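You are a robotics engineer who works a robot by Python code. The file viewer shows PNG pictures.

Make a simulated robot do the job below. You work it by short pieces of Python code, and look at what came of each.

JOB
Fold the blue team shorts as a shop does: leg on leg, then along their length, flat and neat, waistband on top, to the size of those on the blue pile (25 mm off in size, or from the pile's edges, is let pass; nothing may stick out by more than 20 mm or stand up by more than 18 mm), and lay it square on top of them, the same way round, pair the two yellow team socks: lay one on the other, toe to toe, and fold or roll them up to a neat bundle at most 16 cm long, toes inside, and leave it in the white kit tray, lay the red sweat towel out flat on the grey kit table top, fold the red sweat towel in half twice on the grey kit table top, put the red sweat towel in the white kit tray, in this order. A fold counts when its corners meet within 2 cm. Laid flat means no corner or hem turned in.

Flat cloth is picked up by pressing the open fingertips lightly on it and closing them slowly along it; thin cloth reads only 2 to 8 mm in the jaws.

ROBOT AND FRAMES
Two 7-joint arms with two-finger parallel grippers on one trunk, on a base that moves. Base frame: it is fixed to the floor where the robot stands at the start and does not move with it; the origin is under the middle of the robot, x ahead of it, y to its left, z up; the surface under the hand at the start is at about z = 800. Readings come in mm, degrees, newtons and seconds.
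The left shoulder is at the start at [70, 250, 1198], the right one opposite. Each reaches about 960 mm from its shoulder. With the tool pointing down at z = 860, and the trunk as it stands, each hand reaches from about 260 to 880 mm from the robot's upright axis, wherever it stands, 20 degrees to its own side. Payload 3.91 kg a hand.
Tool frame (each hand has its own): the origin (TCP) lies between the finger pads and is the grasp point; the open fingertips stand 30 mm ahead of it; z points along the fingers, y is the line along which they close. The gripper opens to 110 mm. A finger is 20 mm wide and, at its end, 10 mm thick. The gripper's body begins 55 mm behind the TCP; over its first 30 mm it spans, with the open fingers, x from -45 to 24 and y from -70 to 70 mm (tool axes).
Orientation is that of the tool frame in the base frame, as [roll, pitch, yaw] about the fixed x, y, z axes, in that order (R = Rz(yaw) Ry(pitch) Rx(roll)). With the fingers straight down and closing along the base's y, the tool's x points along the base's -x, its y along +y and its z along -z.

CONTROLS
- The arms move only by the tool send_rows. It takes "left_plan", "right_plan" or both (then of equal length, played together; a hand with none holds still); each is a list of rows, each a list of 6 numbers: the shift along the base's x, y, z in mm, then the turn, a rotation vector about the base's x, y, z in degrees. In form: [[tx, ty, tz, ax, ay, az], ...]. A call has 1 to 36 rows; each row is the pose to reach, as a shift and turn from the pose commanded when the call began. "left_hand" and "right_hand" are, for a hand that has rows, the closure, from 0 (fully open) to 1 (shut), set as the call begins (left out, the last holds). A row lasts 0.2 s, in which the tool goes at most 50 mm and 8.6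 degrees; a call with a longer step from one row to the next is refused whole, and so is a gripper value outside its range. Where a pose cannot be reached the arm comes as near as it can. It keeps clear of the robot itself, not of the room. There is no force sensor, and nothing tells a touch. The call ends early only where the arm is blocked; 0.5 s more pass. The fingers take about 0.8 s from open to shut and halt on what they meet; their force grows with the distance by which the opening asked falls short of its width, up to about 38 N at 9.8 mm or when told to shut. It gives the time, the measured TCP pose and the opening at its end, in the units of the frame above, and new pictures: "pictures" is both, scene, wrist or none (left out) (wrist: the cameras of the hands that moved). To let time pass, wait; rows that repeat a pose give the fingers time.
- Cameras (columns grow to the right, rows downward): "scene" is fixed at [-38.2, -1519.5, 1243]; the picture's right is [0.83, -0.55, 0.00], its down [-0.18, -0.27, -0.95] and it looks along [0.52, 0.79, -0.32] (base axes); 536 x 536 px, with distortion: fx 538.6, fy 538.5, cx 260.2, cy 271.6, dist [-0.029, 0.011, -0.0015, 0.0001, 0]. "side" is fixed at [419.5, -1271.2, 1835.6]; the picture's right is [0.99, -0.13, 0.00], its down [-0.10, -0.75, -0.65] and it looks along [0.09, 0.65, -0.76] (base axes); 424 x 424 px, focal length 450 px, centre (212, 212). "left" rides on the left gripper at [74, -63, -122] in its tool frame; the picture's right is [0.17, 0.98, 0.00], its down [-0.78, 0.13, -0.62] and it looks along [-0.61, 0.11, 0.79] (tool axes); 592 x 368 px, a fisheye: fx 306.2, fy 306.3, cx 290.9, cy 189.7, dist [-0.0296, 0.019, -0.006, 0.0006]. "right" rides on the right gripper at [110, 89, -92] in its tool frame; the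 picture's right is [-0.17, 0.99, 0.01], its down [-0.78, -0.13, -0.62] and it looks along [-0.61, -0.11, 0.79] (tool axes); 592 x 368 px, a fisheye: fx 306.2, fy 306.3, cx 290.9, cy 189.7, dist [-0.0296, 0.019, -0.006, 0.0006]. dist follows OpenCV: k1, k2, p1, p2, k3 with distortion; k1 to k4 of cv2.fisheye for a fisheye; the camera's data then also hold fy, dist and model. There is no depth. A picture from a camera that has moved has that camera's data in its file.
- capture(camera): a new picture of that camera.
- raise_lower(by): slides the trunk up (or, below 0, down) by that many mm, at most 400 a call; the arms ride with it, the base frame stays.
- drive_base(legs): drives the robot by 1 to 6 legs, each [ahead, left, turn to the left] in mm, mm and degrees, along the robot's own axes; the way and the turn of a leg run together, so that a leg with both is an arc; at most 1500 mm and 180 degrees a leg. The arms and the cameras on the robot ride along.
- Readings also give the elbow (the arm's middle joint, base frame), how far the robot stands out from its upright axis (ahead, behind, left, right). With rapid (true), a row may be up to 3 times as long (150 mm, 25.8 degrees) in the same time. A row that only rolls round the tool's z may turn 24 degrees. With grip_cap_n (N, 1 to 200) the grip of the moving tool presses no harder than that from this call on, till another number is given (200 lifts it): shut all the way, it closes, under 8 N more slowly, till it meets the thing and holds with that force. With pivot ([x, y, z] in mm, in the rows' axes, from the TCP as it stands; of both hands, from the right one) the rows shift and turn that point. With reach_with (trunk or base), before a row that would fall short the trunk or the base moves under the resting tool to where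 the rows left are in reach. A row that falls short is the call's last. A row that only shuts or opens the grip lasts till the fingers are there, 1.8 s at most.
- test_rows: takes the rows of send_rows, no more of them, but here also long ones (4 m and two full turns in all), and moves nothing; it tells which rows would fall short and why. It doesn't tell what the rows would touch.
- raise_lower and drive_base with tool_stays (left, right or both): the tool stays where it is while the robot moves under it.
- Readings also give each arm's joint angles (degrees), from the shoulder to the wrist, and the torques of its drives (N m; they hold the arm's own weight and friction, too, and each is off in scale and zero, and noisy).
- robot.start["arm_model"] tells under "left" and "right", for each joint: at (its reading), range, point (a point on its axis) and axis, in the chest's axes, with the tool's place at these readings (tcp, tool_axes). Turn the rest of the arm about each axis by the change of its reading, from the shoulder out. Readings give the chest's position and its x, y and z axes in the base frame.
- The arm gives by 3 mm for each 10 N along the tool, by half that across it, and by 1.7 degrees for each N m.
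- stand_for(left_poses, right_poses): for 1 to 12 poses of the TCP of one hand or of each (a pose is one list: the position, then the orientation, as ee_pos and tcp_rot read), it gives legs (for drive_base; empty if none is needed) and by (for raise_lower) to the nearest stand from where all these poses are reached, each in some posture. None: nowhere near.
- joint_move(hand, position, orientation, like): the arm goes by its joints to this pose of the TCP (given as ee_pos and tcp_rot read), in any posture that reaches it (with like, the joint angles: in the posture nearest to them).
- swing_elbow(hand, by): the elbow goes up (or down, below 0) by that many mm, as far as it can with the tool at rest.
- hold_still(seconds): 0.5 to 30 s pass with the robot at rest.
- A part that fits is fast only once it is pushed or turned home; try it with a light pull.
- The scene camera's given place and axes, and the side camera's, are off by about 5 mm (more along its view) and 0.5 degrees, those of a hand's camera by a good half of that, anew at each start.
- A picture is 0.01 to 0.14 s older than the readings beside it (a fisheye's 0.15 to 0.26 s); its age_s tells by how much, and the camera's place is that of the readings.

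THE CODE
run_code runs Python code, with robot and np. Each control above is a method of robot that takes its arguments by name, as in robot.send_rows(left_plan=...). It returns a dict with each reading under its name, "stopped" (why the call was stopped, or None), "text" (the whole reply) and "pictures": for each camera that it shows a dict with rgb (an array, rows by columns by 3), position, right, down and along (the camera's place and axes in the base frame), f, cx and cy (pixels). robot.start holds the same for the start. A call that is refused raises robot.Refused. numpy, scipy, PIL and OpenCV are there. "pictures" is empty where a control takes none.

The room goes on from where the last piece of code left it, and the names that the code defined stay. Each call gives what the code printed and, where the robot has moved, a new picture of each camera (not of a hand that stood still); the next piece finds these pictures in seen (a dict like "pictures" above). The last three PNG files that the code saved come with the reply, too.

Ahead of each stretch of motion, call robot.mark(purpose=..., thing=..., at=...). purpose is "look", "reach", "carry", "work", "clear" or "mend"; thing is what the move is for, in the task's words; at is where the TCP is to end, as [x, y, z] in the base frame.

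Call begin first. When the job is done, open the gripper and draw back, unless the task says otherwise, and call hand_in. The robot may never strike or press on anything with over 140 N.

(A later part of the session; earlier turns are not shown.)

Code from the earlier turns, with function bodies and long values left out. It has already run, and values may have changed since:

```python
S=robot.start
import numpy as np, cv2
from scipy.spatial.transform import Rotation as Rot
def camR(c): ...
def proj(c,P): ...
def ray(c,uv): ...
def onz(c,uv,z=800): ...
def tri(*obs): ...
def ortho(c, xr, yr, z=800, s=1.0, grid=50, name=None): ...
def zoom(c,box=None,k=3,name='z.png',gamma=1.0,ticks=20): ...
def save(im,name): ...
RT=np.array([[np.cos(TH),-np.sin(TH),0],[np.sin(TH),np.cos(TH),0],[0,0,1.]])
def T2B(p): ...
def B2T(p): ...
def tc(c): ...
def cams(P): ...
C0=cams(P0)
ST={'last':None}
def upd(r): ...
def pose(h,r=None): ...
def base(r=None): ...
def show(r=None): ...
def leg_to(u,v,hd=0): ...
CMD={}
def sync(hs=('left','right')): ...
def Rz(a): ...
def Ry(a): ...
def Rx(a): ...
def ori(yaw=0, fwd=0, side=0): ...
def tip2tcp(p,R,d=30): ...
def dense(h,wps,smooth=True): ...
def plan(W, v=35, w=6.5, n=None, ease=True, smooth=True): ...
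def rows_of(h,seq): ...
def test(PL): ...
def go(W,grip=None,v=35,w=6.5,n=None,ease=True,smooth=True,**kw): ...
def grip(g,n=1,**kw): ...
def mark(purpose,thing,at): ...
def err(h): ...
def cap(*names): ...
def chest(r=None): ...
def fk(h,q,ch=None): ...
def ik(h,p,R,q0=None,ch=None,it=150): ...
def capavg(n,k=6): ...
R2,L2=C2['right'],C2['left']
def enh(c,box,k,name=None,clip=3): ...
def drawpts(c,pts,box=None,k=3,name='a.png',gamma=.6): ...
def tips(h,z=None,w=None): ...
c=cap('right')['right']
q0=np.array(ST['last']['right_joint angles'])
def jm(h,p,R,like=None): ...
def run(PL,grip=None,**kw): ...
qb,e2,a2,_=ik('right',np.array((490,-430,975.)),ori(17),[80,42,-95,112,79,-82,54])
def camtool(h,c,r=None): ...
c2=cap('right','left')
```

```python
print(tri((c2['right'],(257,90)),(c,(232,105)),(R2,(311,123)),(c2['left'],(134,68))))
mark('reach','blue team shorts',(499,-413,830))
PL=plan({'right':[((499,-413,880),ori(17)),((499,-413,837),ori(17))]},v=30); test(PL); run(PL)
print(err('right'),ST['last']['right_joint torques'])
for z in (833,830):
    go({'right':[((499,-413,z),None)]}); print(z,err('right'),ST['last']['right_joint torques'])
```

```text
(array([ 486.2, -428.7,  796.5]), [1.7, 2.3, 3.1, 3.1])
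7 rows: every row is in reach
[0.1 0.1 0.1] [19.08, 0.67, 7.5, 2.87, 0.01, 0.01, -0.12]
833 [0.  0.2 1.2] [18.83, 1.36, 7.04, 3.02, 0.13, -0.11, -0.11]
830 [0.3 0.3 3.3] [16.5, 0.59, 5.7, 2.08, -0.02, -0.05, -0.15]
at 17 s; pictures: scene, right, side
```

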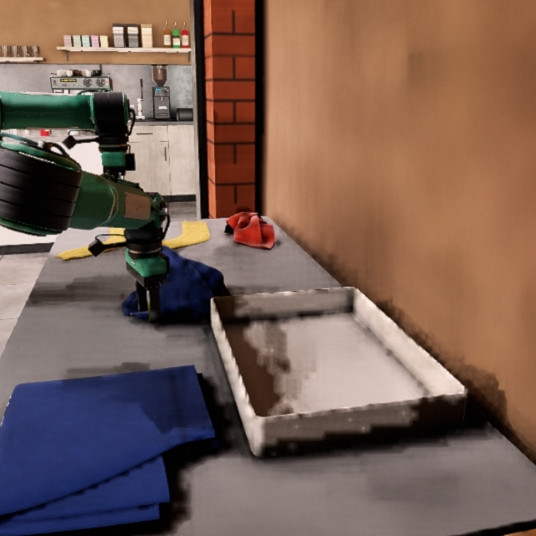

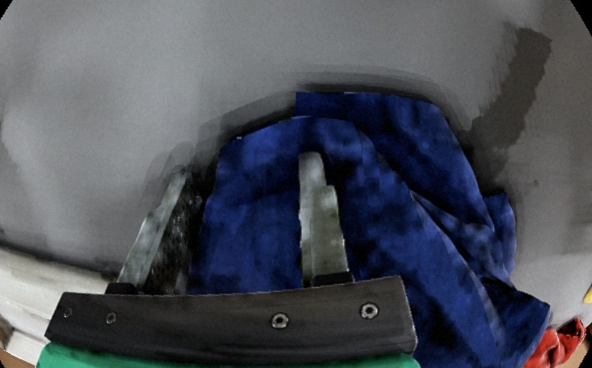

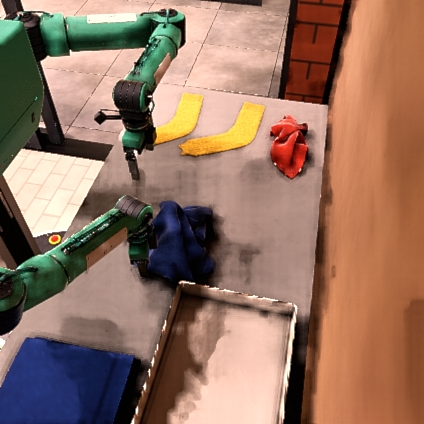

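```python
mark('work','blue team shorts',(499,-413,831))
r=run({'right':[(np.array([499,-413,831.5]),CMD['right'][1])]*6},{'right':0},grip_cap_n=38); print(r['right_gripper_width'],err('right'))
mark('work','blue team shorts',(470,-470,1020))
go({'right':[((497,-418,880),None),((470,-470,1020),None)]},v=30); show()
```

```text
5.1 [-0.1  0.9  2.7]
t 20.5 stopped None base [ -16.8 -248.9    0. ] chest z 1199.2
  left p [ 447.8 -201.9 1011.4] z [0.0, 0.0, -1.0] y [-0.0, 1.0, 0.0] w 110.0 q [87.0, 27.0, -86.0, 117.0, 88.0, -94.0, 90.0] elb [421.0, 168.0, 1181.0]
  right p [ 469.4 -470.2 1019.9] z [-0.0, 0.0, -1.0] y [-0.3, 0.96, 0.0] w 4.7 q [94.0, 53.0, -93.0, 122.0, 92.0, -89.0, 51.0] elb [310.0, -806.0, 1219.0]
at 20 s; pictures: scene, right, side
```

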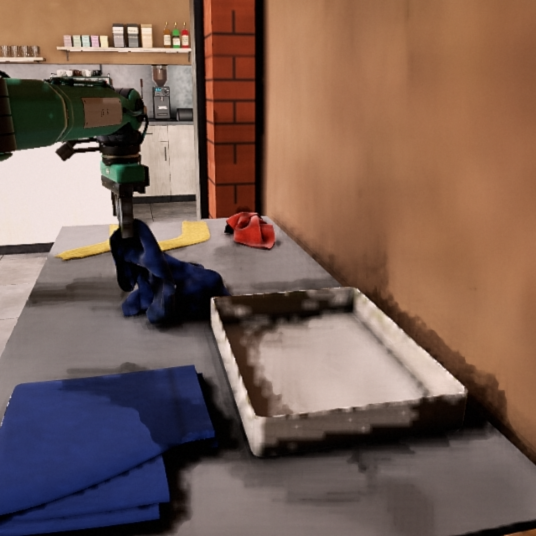

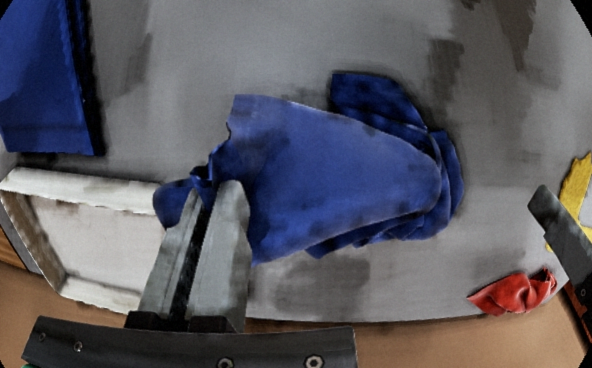

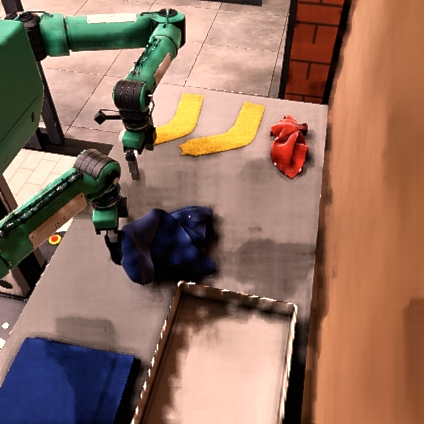

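```python
C3={n:capavg(n,3) for n in ('left','right','scene','side')}
zoom(C3['right'],(140,50,480,280),k=3.2,name='a.png',gamma=.55)
zoom(C3['left'],(0,10,345,260),k=3.2,name='b.png',gamma=.55)
save(np.hstack([zoom(C3['scene'],(90,190,250,340),k=4.5,name=None,gamma=.5),zoom(C3['side'],(95,170,245,305),k=5,name=None,gamma=.5)]),'c.png')
```

```text
at 21 s; pictures: a.png, b.png, c.png
```

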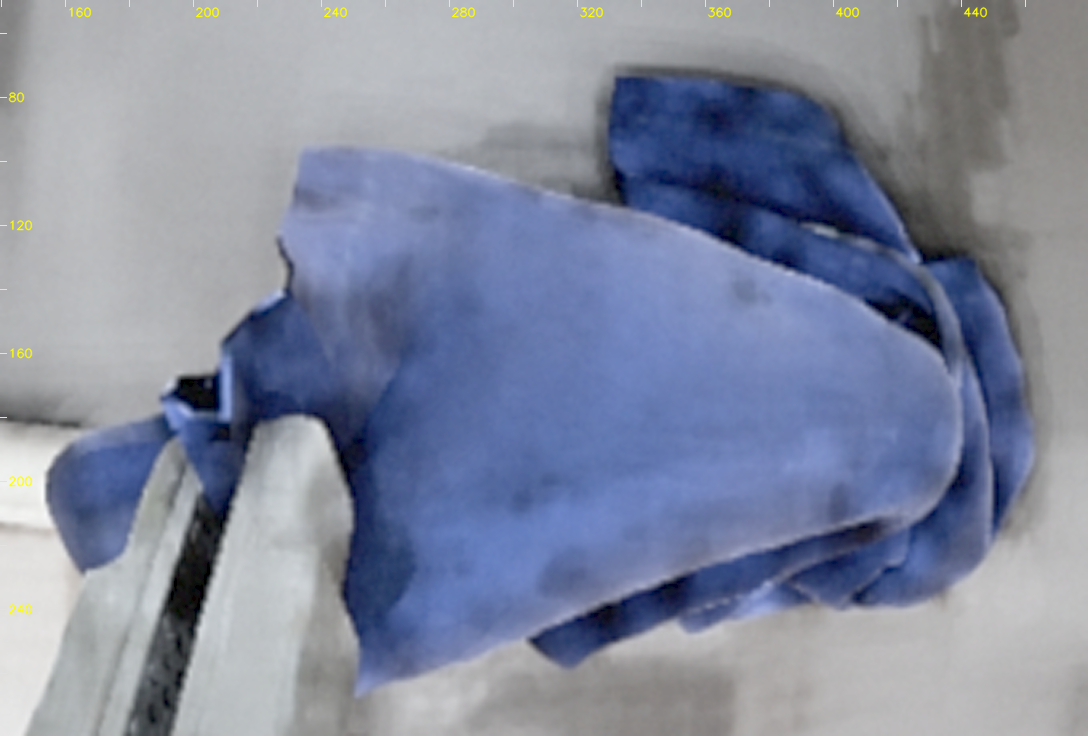

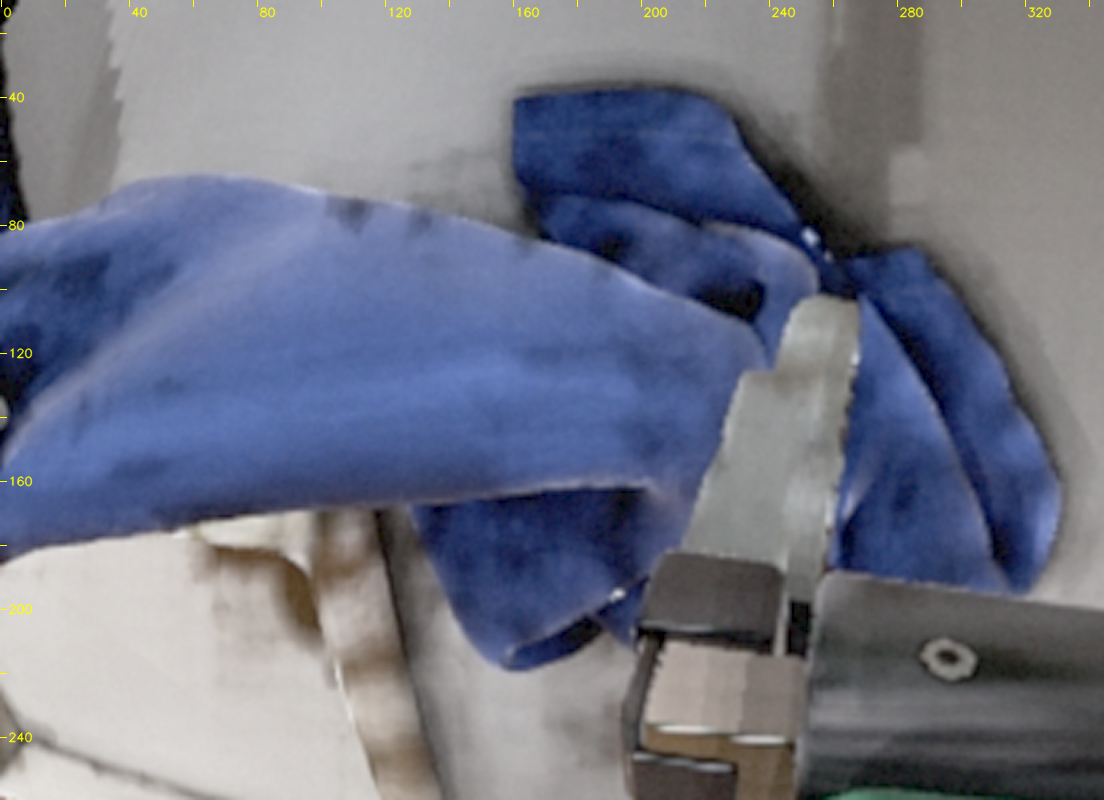

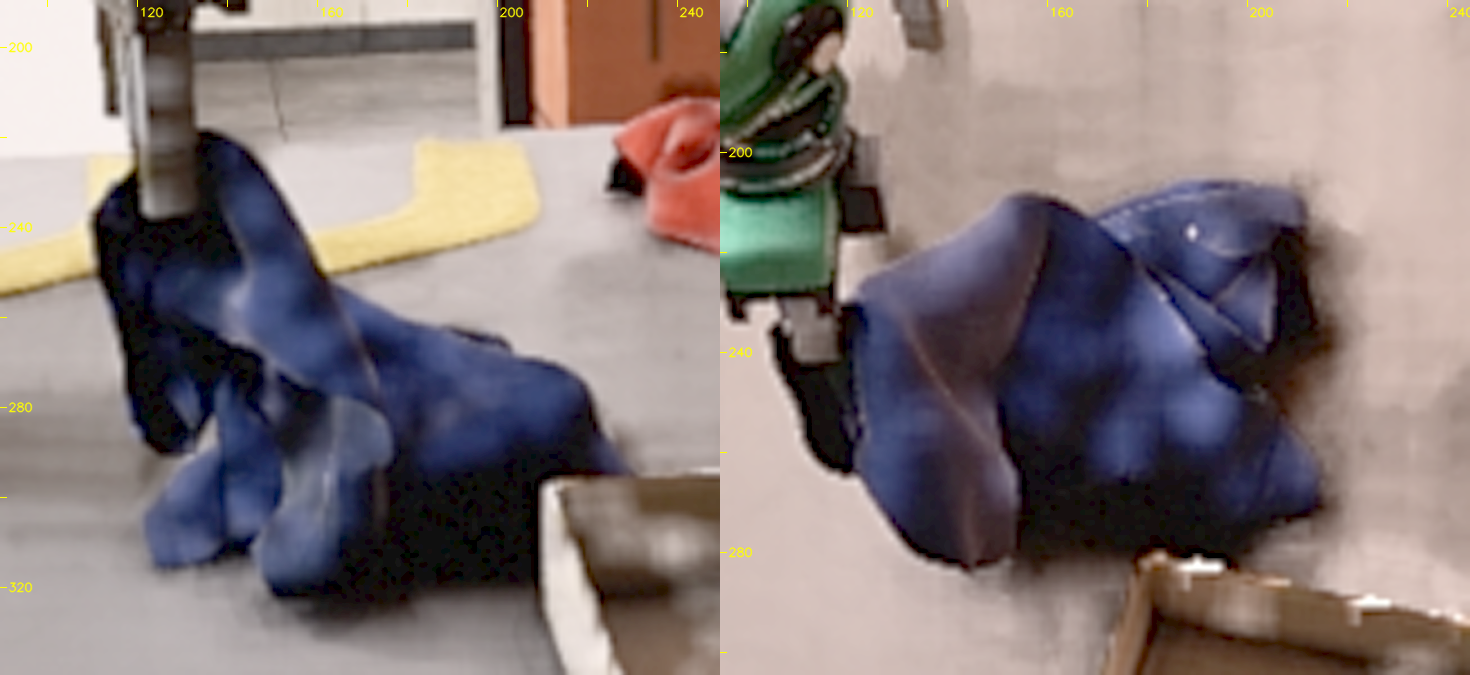

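```python
mark('reach','blue team shorts',(655,-260,1010))
PL=plan({'left':[((655,-260,1010),ori(0))]},v=40); test(PL); run(PL); show()
C4={n:capavg(n,3) for n in ('left','right','scene','side')}
zoom(C4['left'],(60,0,400,200),k=3.5,name='b.png',gamma=.55)
```

```text
7 rows: every row is in reach
t 23.0 stopped None base [ -16.8 -248.9    0. ] chest z 1197.8
  left p [ 652.7 -261.6 1011.3] z [0.0, 0.0, -1.0] y [-0.0, 1.0, 0.0] w 110.0 q [88.0, 10.0, -86.0, 72.0, 87.0, -93.0, 62.0] elb [453.0, 55.0, 1186.0]
  right p [ 470.  -469.9 1019.9] z [-0.0, 0.0, -1.0] y [-0.29, 0.96, 0.0] w 4.7 q [95.0, 53.0, -93.0, 122.0, 92.0, -89.0, 51.0] elb [310.0, -806.0, 1218.0]
at 23 s; pictures: scene, left, side, b.png
```

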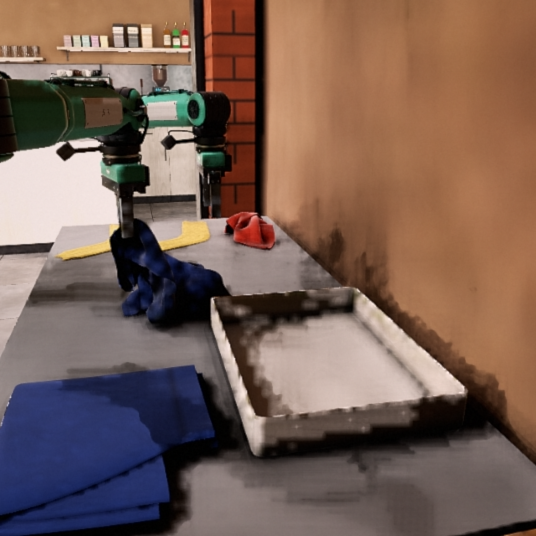

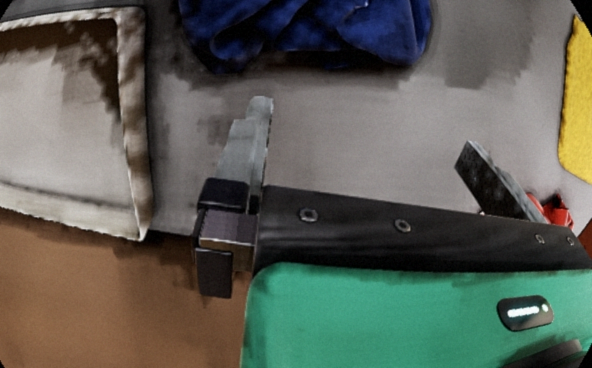

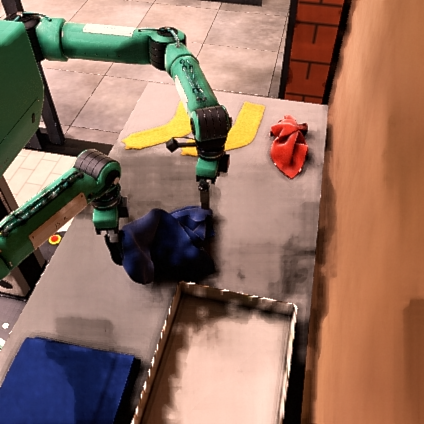

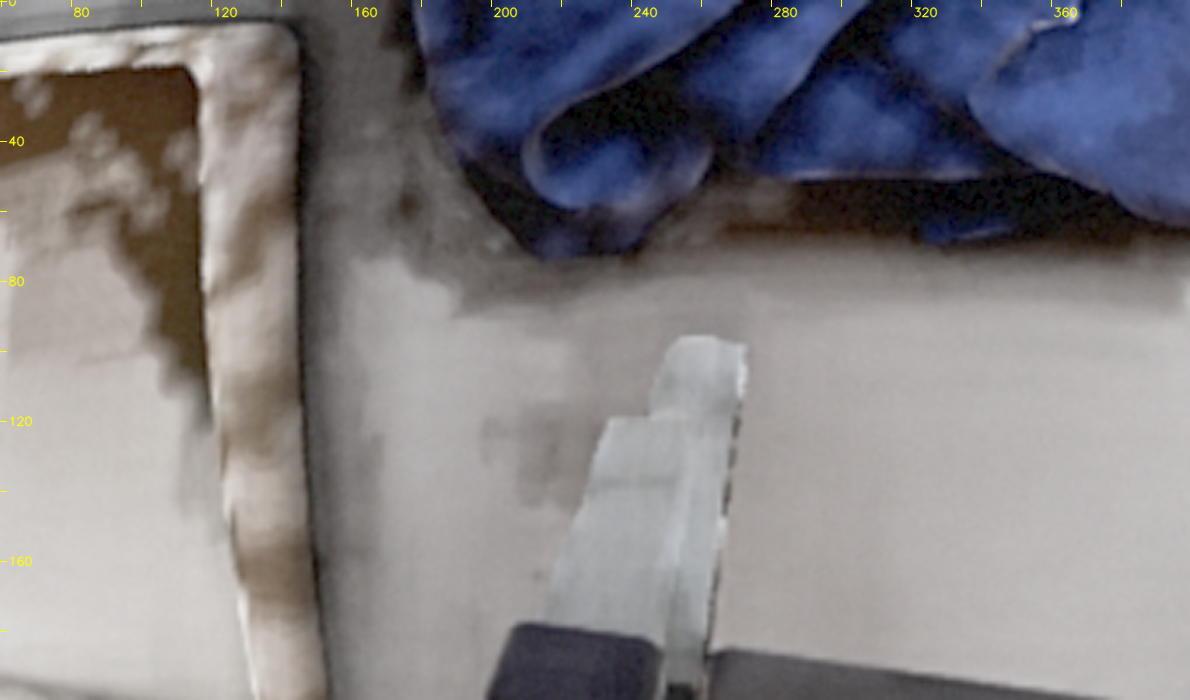

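```python
def gam(im,g=.55): return (255*(im/255.)**g).astype(np.uint8)
a=ortho(C3['left'],(400,700),(-420,-120),z=804,s=2.3); b=ortho(C4['right'],(400,700),(-420,-120),z=804,s=2.3)
save(gam(np.hstack([a,b])),'a.png')
```

```text
at 23 s; pictures: a.png
```

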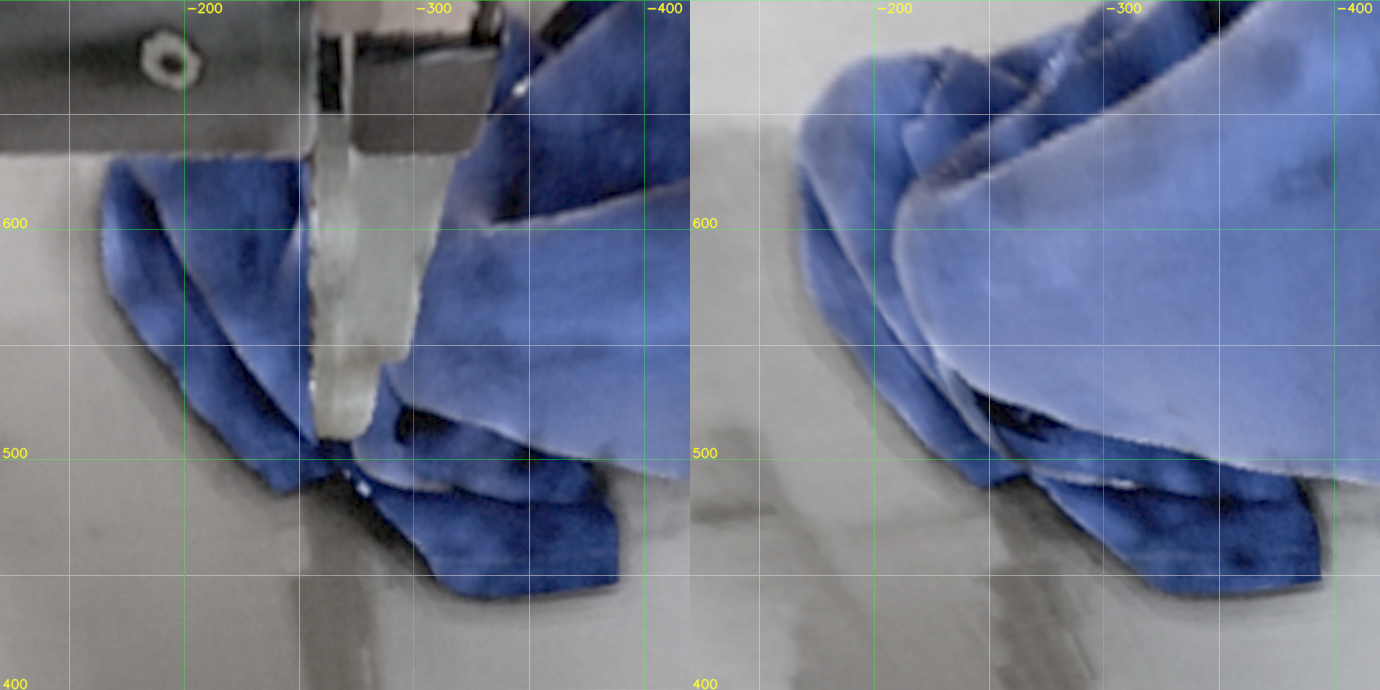

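```python
def press(hs,depth=2.0,step=2.5,zmin=822):
    # go down until each hand gives by depth
    for k in range(8):
        todo={h:[(CMD[h][0]-np.array([0,0,step if err(h)[2]-ZB[h]<depth-1 else 1.2]),CMD[h][1])] for h in hs if err(h)[2]-ZB[h]<depth and CMD[h][0][2]>zmin}
        if not todo: break
        run(todo)
    print('press',{h:(CMD[h][0][2],err(h)) for h in hs})
ZB={'left':0,'right':0}
mark('reach','blue team shorts',(504,-236,831))
PL=plan({'left':[((520,-225,935),ori(-52)),((504,-236,880),ori(-52)),((504,-236,838),ori(-52))]},v=35,w=7.5); test(PL); run(PL,{'left':60}); print(err('left'),ST['last']['left_joint torques'])
go({'left':[((504,-236,832),None)]}); print(err('left'),ST['last']['left_joint torques']); show()
```

```text
12 rows: every row is in reach
[-1.6 -1.3  1. ] [29.08, 1.2, 9.75, 2.34, 0.19, 0.11, -0.07]
[-1.8 -2.3  1.3] [28.92, 0.2, 9.61, 1.33, -0.07, 0.07, -0.09]
t 26.3 stopped None base [ -16.8 -248.9    0. ] chest z 1197.9
  left p [ 502.2 -238.3  833.3] z [0.0, -0.0, -1.0] y [0.79, 0.62, 0.0] w 59.7 q [75.0, 20.0, -98.0, 99.0, 73.0, -80.0, 30.0] elb [426.0, 119.0, 1095.0]
  right p [ 470.2 -470.  1019.8] z [-0.0, 0.0, -1.0] y [-0.29, 0.96, 0.0] w 4.7 q [95.0, 53.0, -93.0, 122.0, 92.0, -89.0, 51.0] elb [310.0, -805.0, 1218.0]
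at 26 s; pictures: scene, left, side
```

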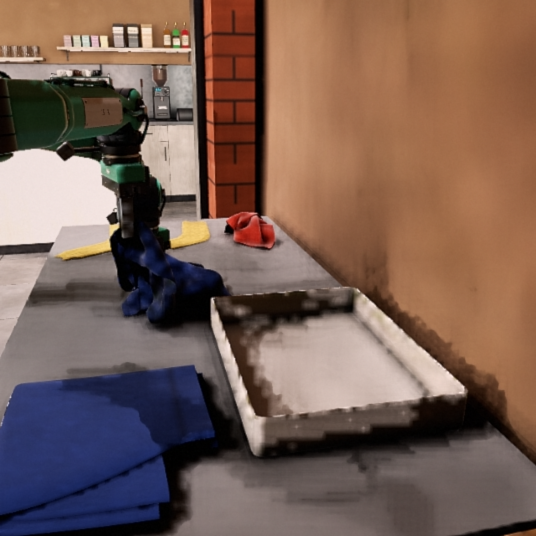

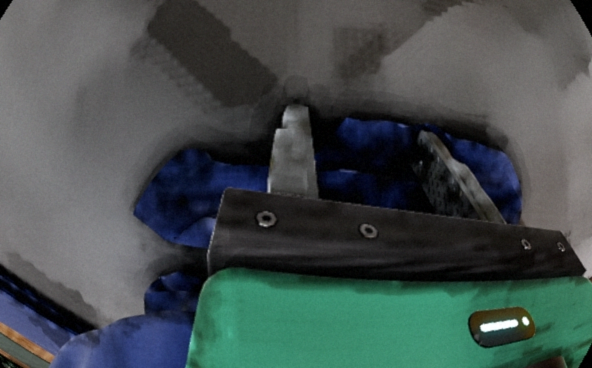

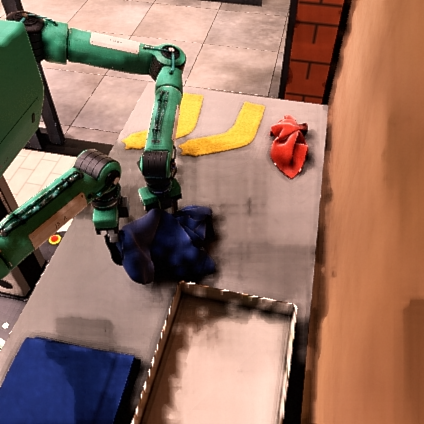

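```python
ZB['left']=1.0
press(['left'],depth=1.6)
mark('work','blue team shorts',CMD['left'][0])
r=grip({'left':0},n=6,grip_cap_n=38); print(r['left_gripper_width'],err('left'))
if r['left_gripper_width']>1:
    mark('work','blue team shorts',(470,-110,1020))
    go({'left':[((498,-232,880),None),((470,-110,1020),ori(-25))]},v=30); show()
```

```text
press {'left': (np.float64(827.0999999999999), array([-1.6, -2.1,  3.6]))}
3.9 [-1.5 -1.8  4.1]
t 36.1 stopped None base [ -16.8 -248.9    0. ] chest z 1195.8
  left p [ 467.7 -111.2 1021.4] z [0.0, 0.0, -1.0] y [0.42, 0.91, 0.0] w 3.5 q [88.0, 41.0, -85.0, 120.0, 90.0, -94.0, 54.0] elb [373.0, 248.0, 1189.0]
  right p [ 470.2 -469.8 1020. ] z [-0.0, -0.0, -1.0] y [-0.29, 0.96, 0.0] w 4.7 q [95.0, 53.0, -93.0, 121.0, 93.0, -89.0, 51.0] elb [310.0, -806.0, 1217.0]
at 36 s; pictures: scene, left, side
```

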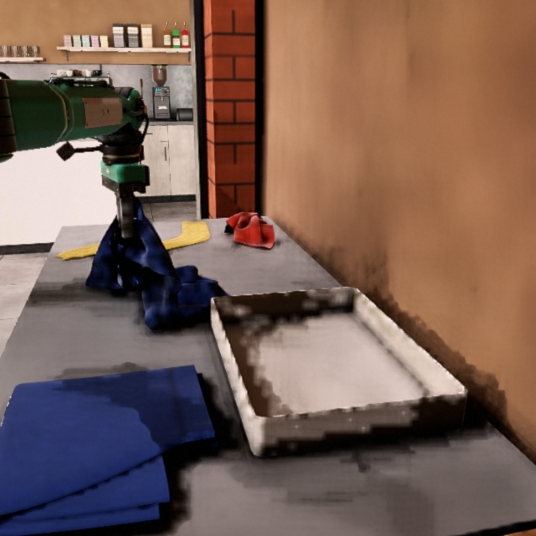

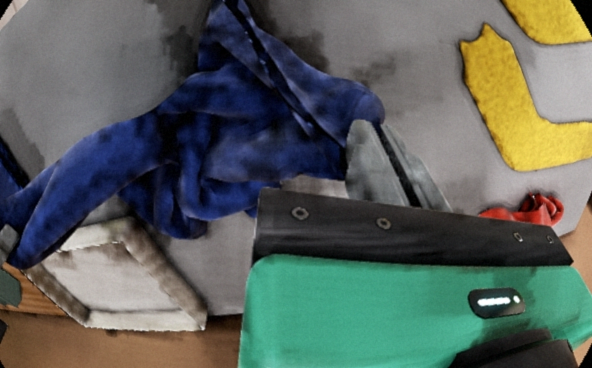

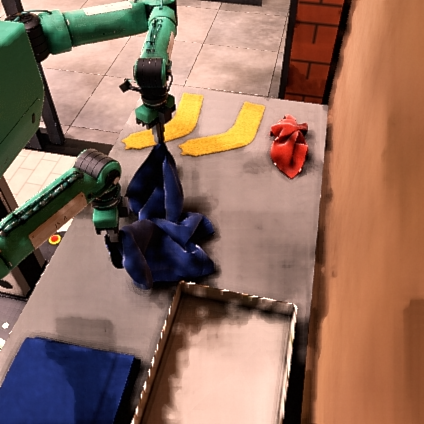

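```python
def trunk(by,**kw):
    z0=ST['last']['chest position'][2]; r=upd(robot.raise_lower(by=by,**kw))
    if r['stopped']: print(r['text'])
    ts=kw.get('tool_stays')
    for h in ('left','right'):
        if not(ts in (h,'both')): sync([h])
    return r
mark('work','blue team shorts',(470,-470,1320))
trunk(295)
mark('work','blue team shorts',(490,-490,1345))
PL=plan({'left':[((490,-30,1345),ori(-25))],'right':[((490,-490,1345),ori(17))]},v=30); test(PL); run(PL); show()
```

```text
5 rows: every row is in reach
t 42.2 stopped None base [ -16.8 -248.9    0. ] chest z 1493.0
  left p [ 488.7  -29.8 1346.7] z [0.0, 0.0, -1.0] y [0.42, 0.91, 0.0] w 3.5 q [90.0, 51.0, -82.0, 118.0, 93.0, -96.0, 42.0] elb [323.0, 302.0, 1495.0]
  right p [ 488.3 -489.6 1346.4] z [0.0, -0.0, -1.0] y [-0.29, 0.96, -0.0] w 4.7 q [97.0, 54.0, -91.0, 118.0, 95.0, -92.0, 47.0] elb [300.0, -812.0, 1523.0]
at 42 s; pictures: scene, right, left, side
```

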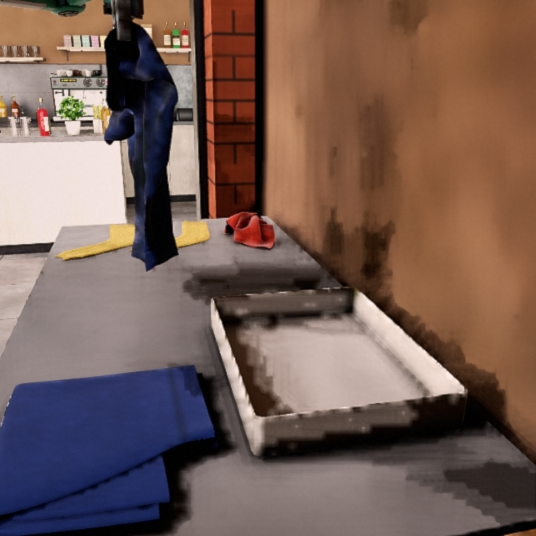

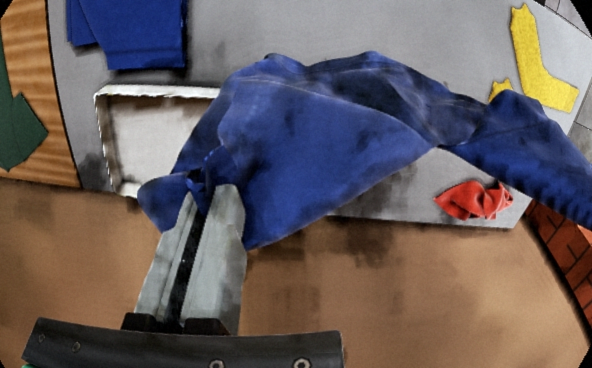

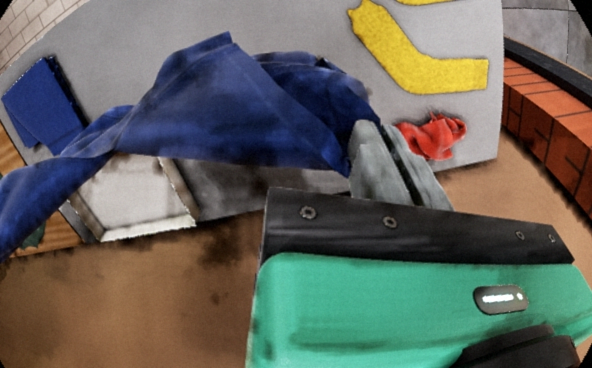

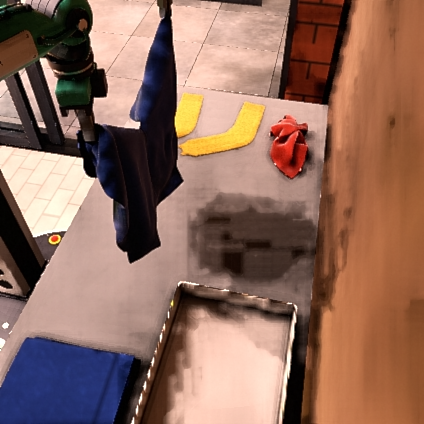

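```python
C5={n:capavg(n,3) for n in ('left','right','scene','side')}
zoom(C5['right'],(120,30,592,270),k=2.8,name='a.png',gamma=.5)
zoom(C5['left'],(0,10,420,260),k=3,name='b.png',gamma=.5)
save(np.hstack([zoom(C5['scene'],(70,0,220,280),k=3.5,name=None,gamma=.45),zoom(C5['side'],(60,0,220,280),k=3.5,name=None,gamma=.45)]),'c.png')
```

```text
at 45 s; pictures: a.png, b.png, c.png
```

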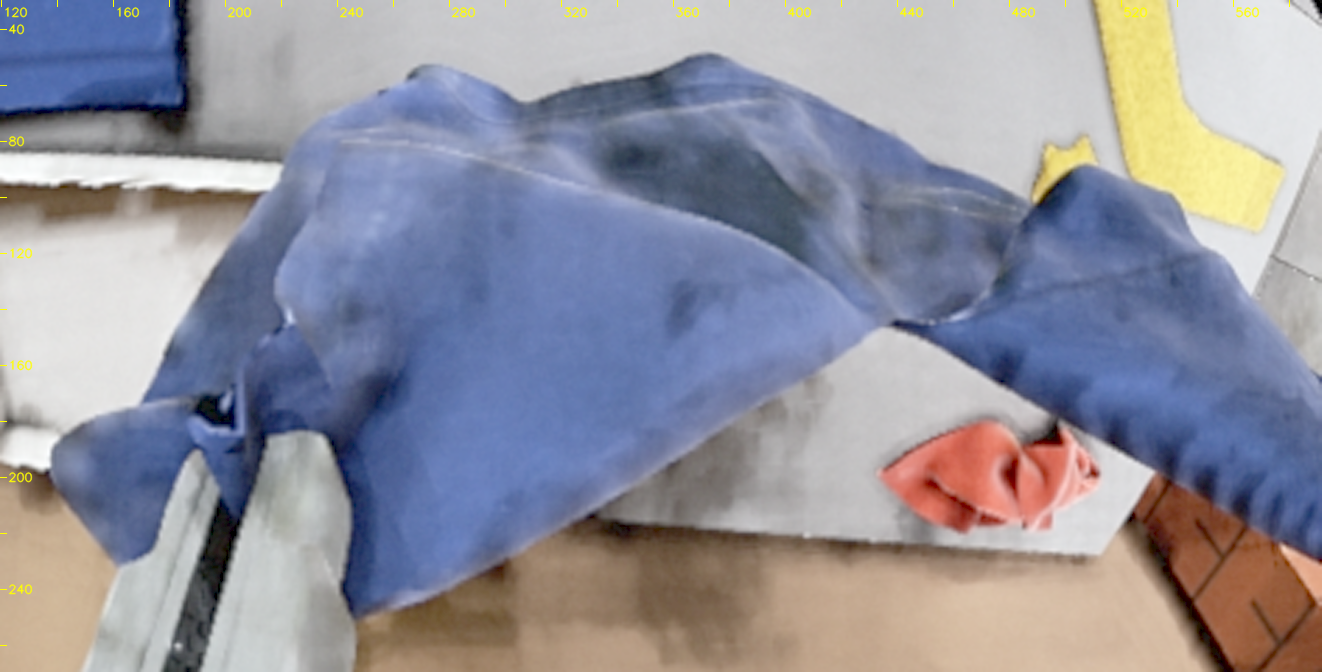

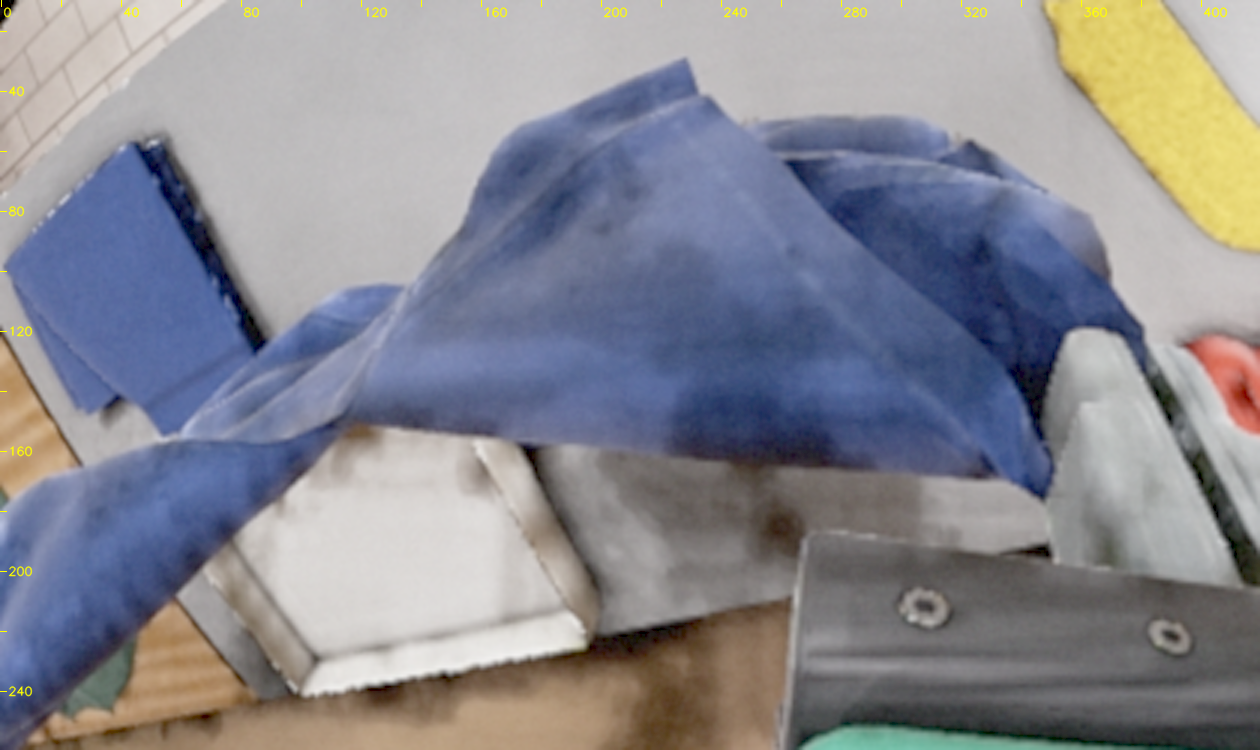

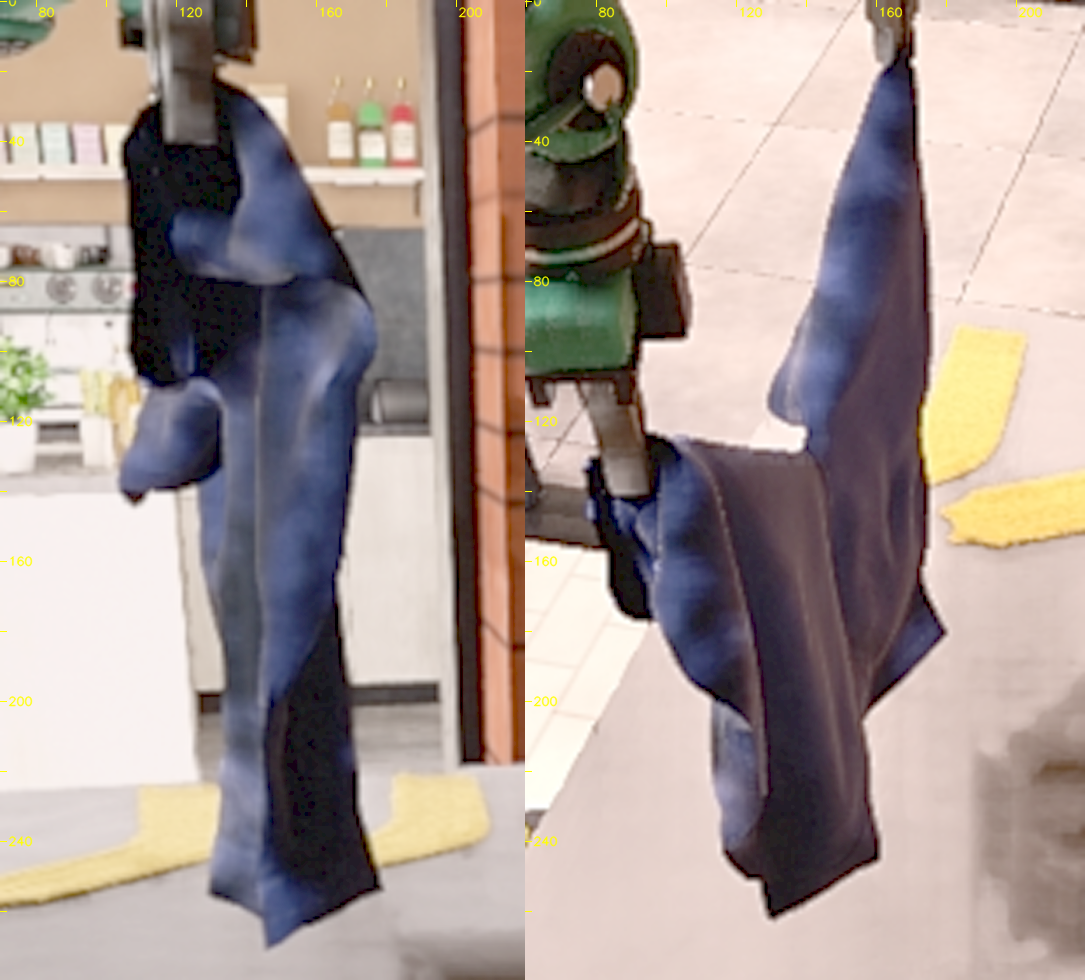

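```python
R5,L5,SC,SD=C5['right'],C5['left'],C5['scene'],C5['side']
for n,o in dict(crotch=[(R5,(438,145)),(L5,(115,150)),(SD,(140,130))],Wr=[(SC,(146,270)),(SD,(130,261))],Wl=[(SC,(178,253)),(SD,(180,180))],
   Wmid=[(SC,(130,254)),(SD,(117,242))],x=[(SC,(178,253)),(SD,(161,245))],Il=[(SC,(108,143)),(L5,(228,30)),(R5,(507,88))],Ir=[(SC,(113,109)),(R5,(270,53)),(SD,(93,176))]).items(): print(n,tri(*o))
```

```text
crotch (array([ 500.1, -298.4, 1183.4]), [1.5, 1.7, 2.5])
Wr (array([ 501.9, -485.3,  930.6]), [1.4, 1.4])
Wl (array([ 559.2, -160.9,  877.4]), [27.6, 27.6])
Wmid (array([ 469.5, -459.6,  958.4]), [5.1, 5.1])
x (array([ 565. , -431.2,  942.9]), [1.2, 1.2])
Il (array([ 433.6, -146.6, 1110.7]), [18.9, 16.0, 21.4])
Ir (array([ 453.8, -474.7, 1204.3]), [14.4, 19.1, 8.3])
at 45 s; pictures: none, as the robot has not moved
```

```python
mark('work','blue team shorts',(735,-440,1345))
PL=plan({'left':[((735,20,1345),ori(-25))],'right':[((735,-440,1345),ori(17))]},v=35); test(PL); run(PL)
trunk(-90); show()
path=[(700,0,1215),(570,-15,1085),(410,-35,930),(290,-50,845)]
PL=plan({'left':[((u,20+dv,z),ori(-25)) for u,dv,z in path],'right':[((u,-440+dv,z),ori(17)) for u,dv,z in path]},v=30); test(PL)
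```

```text
9 rows: every row is in reach
t 49.1 stopped None base [ -16.8 -248.9    0. ] chest z 1403.2
  left p [ 733.6   19.7 1257.2] z [0.0, 0.0, -1.0] y [0.43, 0.9, 0.0] w 3.5 q [92.0, 33.0, -85.0, 65.0, 89.0, -95.0, 7.0] elb [405.0, 200.0, 1415.0]
  right p [ 733.  -439.8 1256.5] z [0.0, -0.0, -1.0] y [-0.29, 0.96, -0.01] w 4.7 q [95.0, 26.0, -92.0, 64.0, 94.0, -92.0, 21.0] elb [423.0, -653.0, 1436.0]
22 rows: every row is in reach
at 49 s; pictures: scene, right, left, side
```

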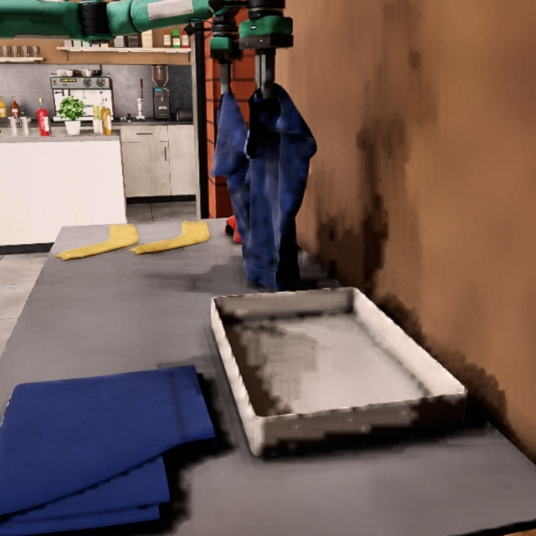

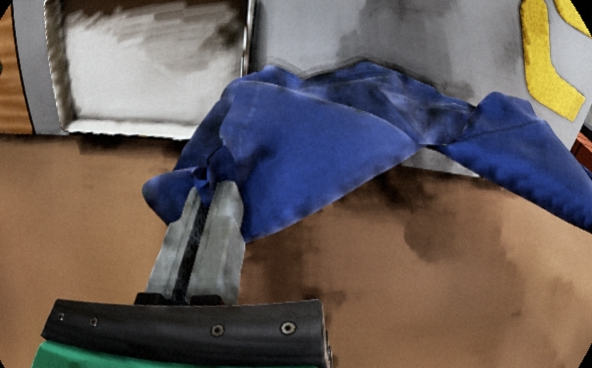

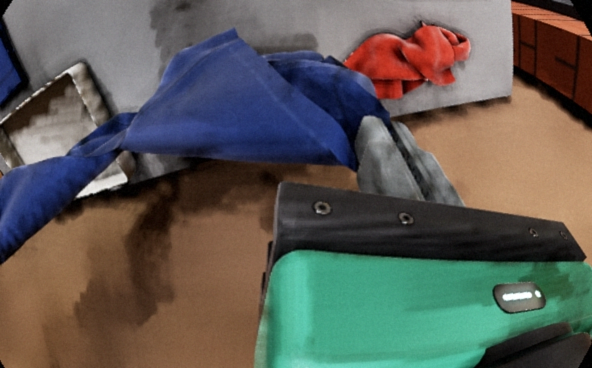

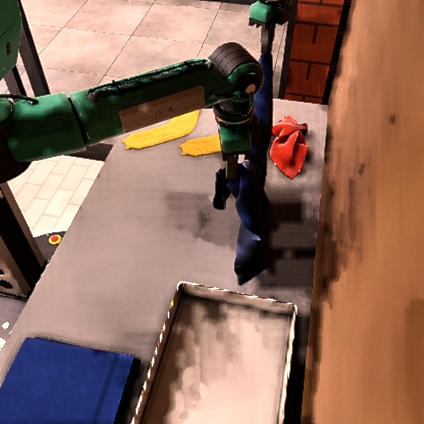

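```python
mark('work','blue team shorts',(290,-490,845))
run(PL); show()
```

```text
t 54.7 stopped None base [ -16.8 -248.9    0. ] chest z 1403.0
  left p [290.5 -29.5 844. ] z [0.0, 0.0, -1.0] y [0.42, 0.91, 0.0] w 3.5 q [45.0, 50.0, -106.0, 117.0, 36.0, -65.0, 60.0] elb [248.0, 295.0, 1208.0]
  right p [ 290.2 -491.2  844.9] z [-0.0, 0.0, -1.0] y [-0.29, 0.96, 0.0] w 4.7 q [53.0, 52.0, -115.0, 117.0, 37.0, -59.0, 70.0] elb [258.0, -800.0, 1239.0]
at 55 s; pictures: scene, right, left, side
```

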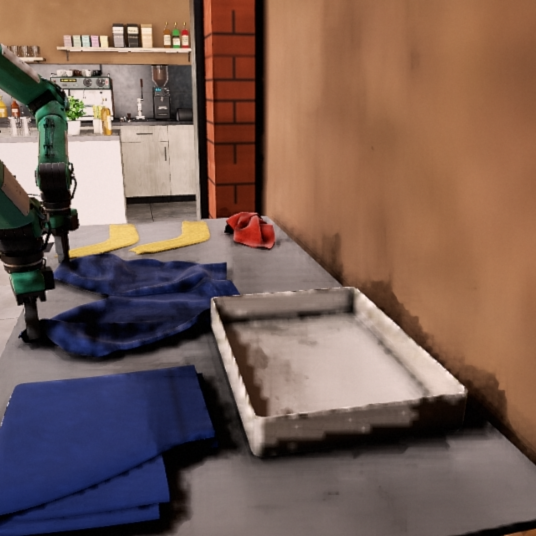

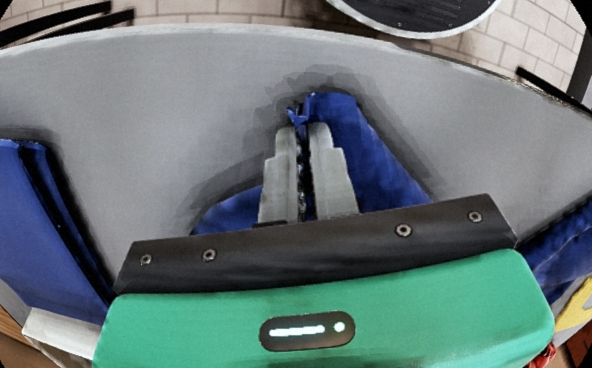

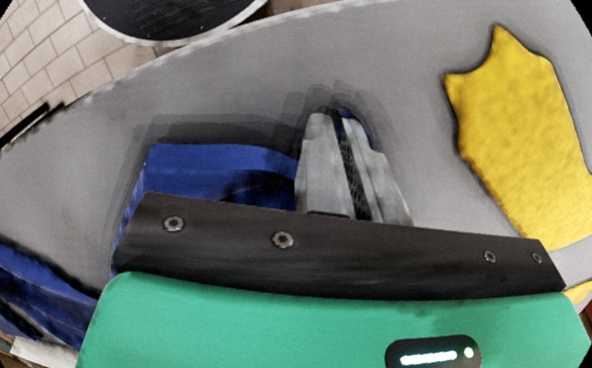

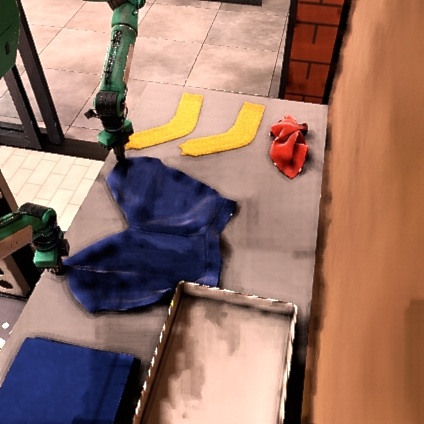

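```python
C6={n:capavg(n,3) for n in ('scene','side')}
mark('clear','blue team shorts',(300,-490,900))
grip({'left':50,'right':50},n=2)
mark('reach','blue team shorts',(560,-440,1020))
go({'left':[((295,-30,900),None),((560,-110,1020),ori(0))],'right':[((295,-490,900),None),((560,-440,1020),ori(0))]},v=40); show()
C7={n:capavg(n,3) for n in ('left','right','scene','side')}
save(gam(ortho(C6['side'],(200,850),(-700,150),z=806,s=1.4)),'a.png')
save(gam(ortho(C7['left'],(450,850),(-560,40),z=806,s=1.8)),'b.png')
save(gam(ortho(C7['right'],(450,850),(-560,40),z=806,s=1.8)),'c.png')
```

```text
t 58.4 stopped None base [ -16.8 -248.9    0. ] chest z 1402.8
  left p [ 560.9 -109.9 1019.1] z [-0.01, -0.0, -1.0] y [0.0, 1.0, -0.0] w 49.9 q [67.0, 34.0, -87.0, 96.0, 70.0, -82.0, 63.0] elb [374.0, 208.0, 1270.0]
  right p [ 560.6 -440.9 1019.7] z [-0.0, 0.0, -1.0] y [0.01, 1.0, 0.0] w 49.5 q [75.0, 40.0, -98.0, 97.0, 76.0, -74.0, 61.0] elb [363.0, -739.0, 1319.0]
at 58 s; pictures: scene, right, left, side, a.png, b.png, c.png
```

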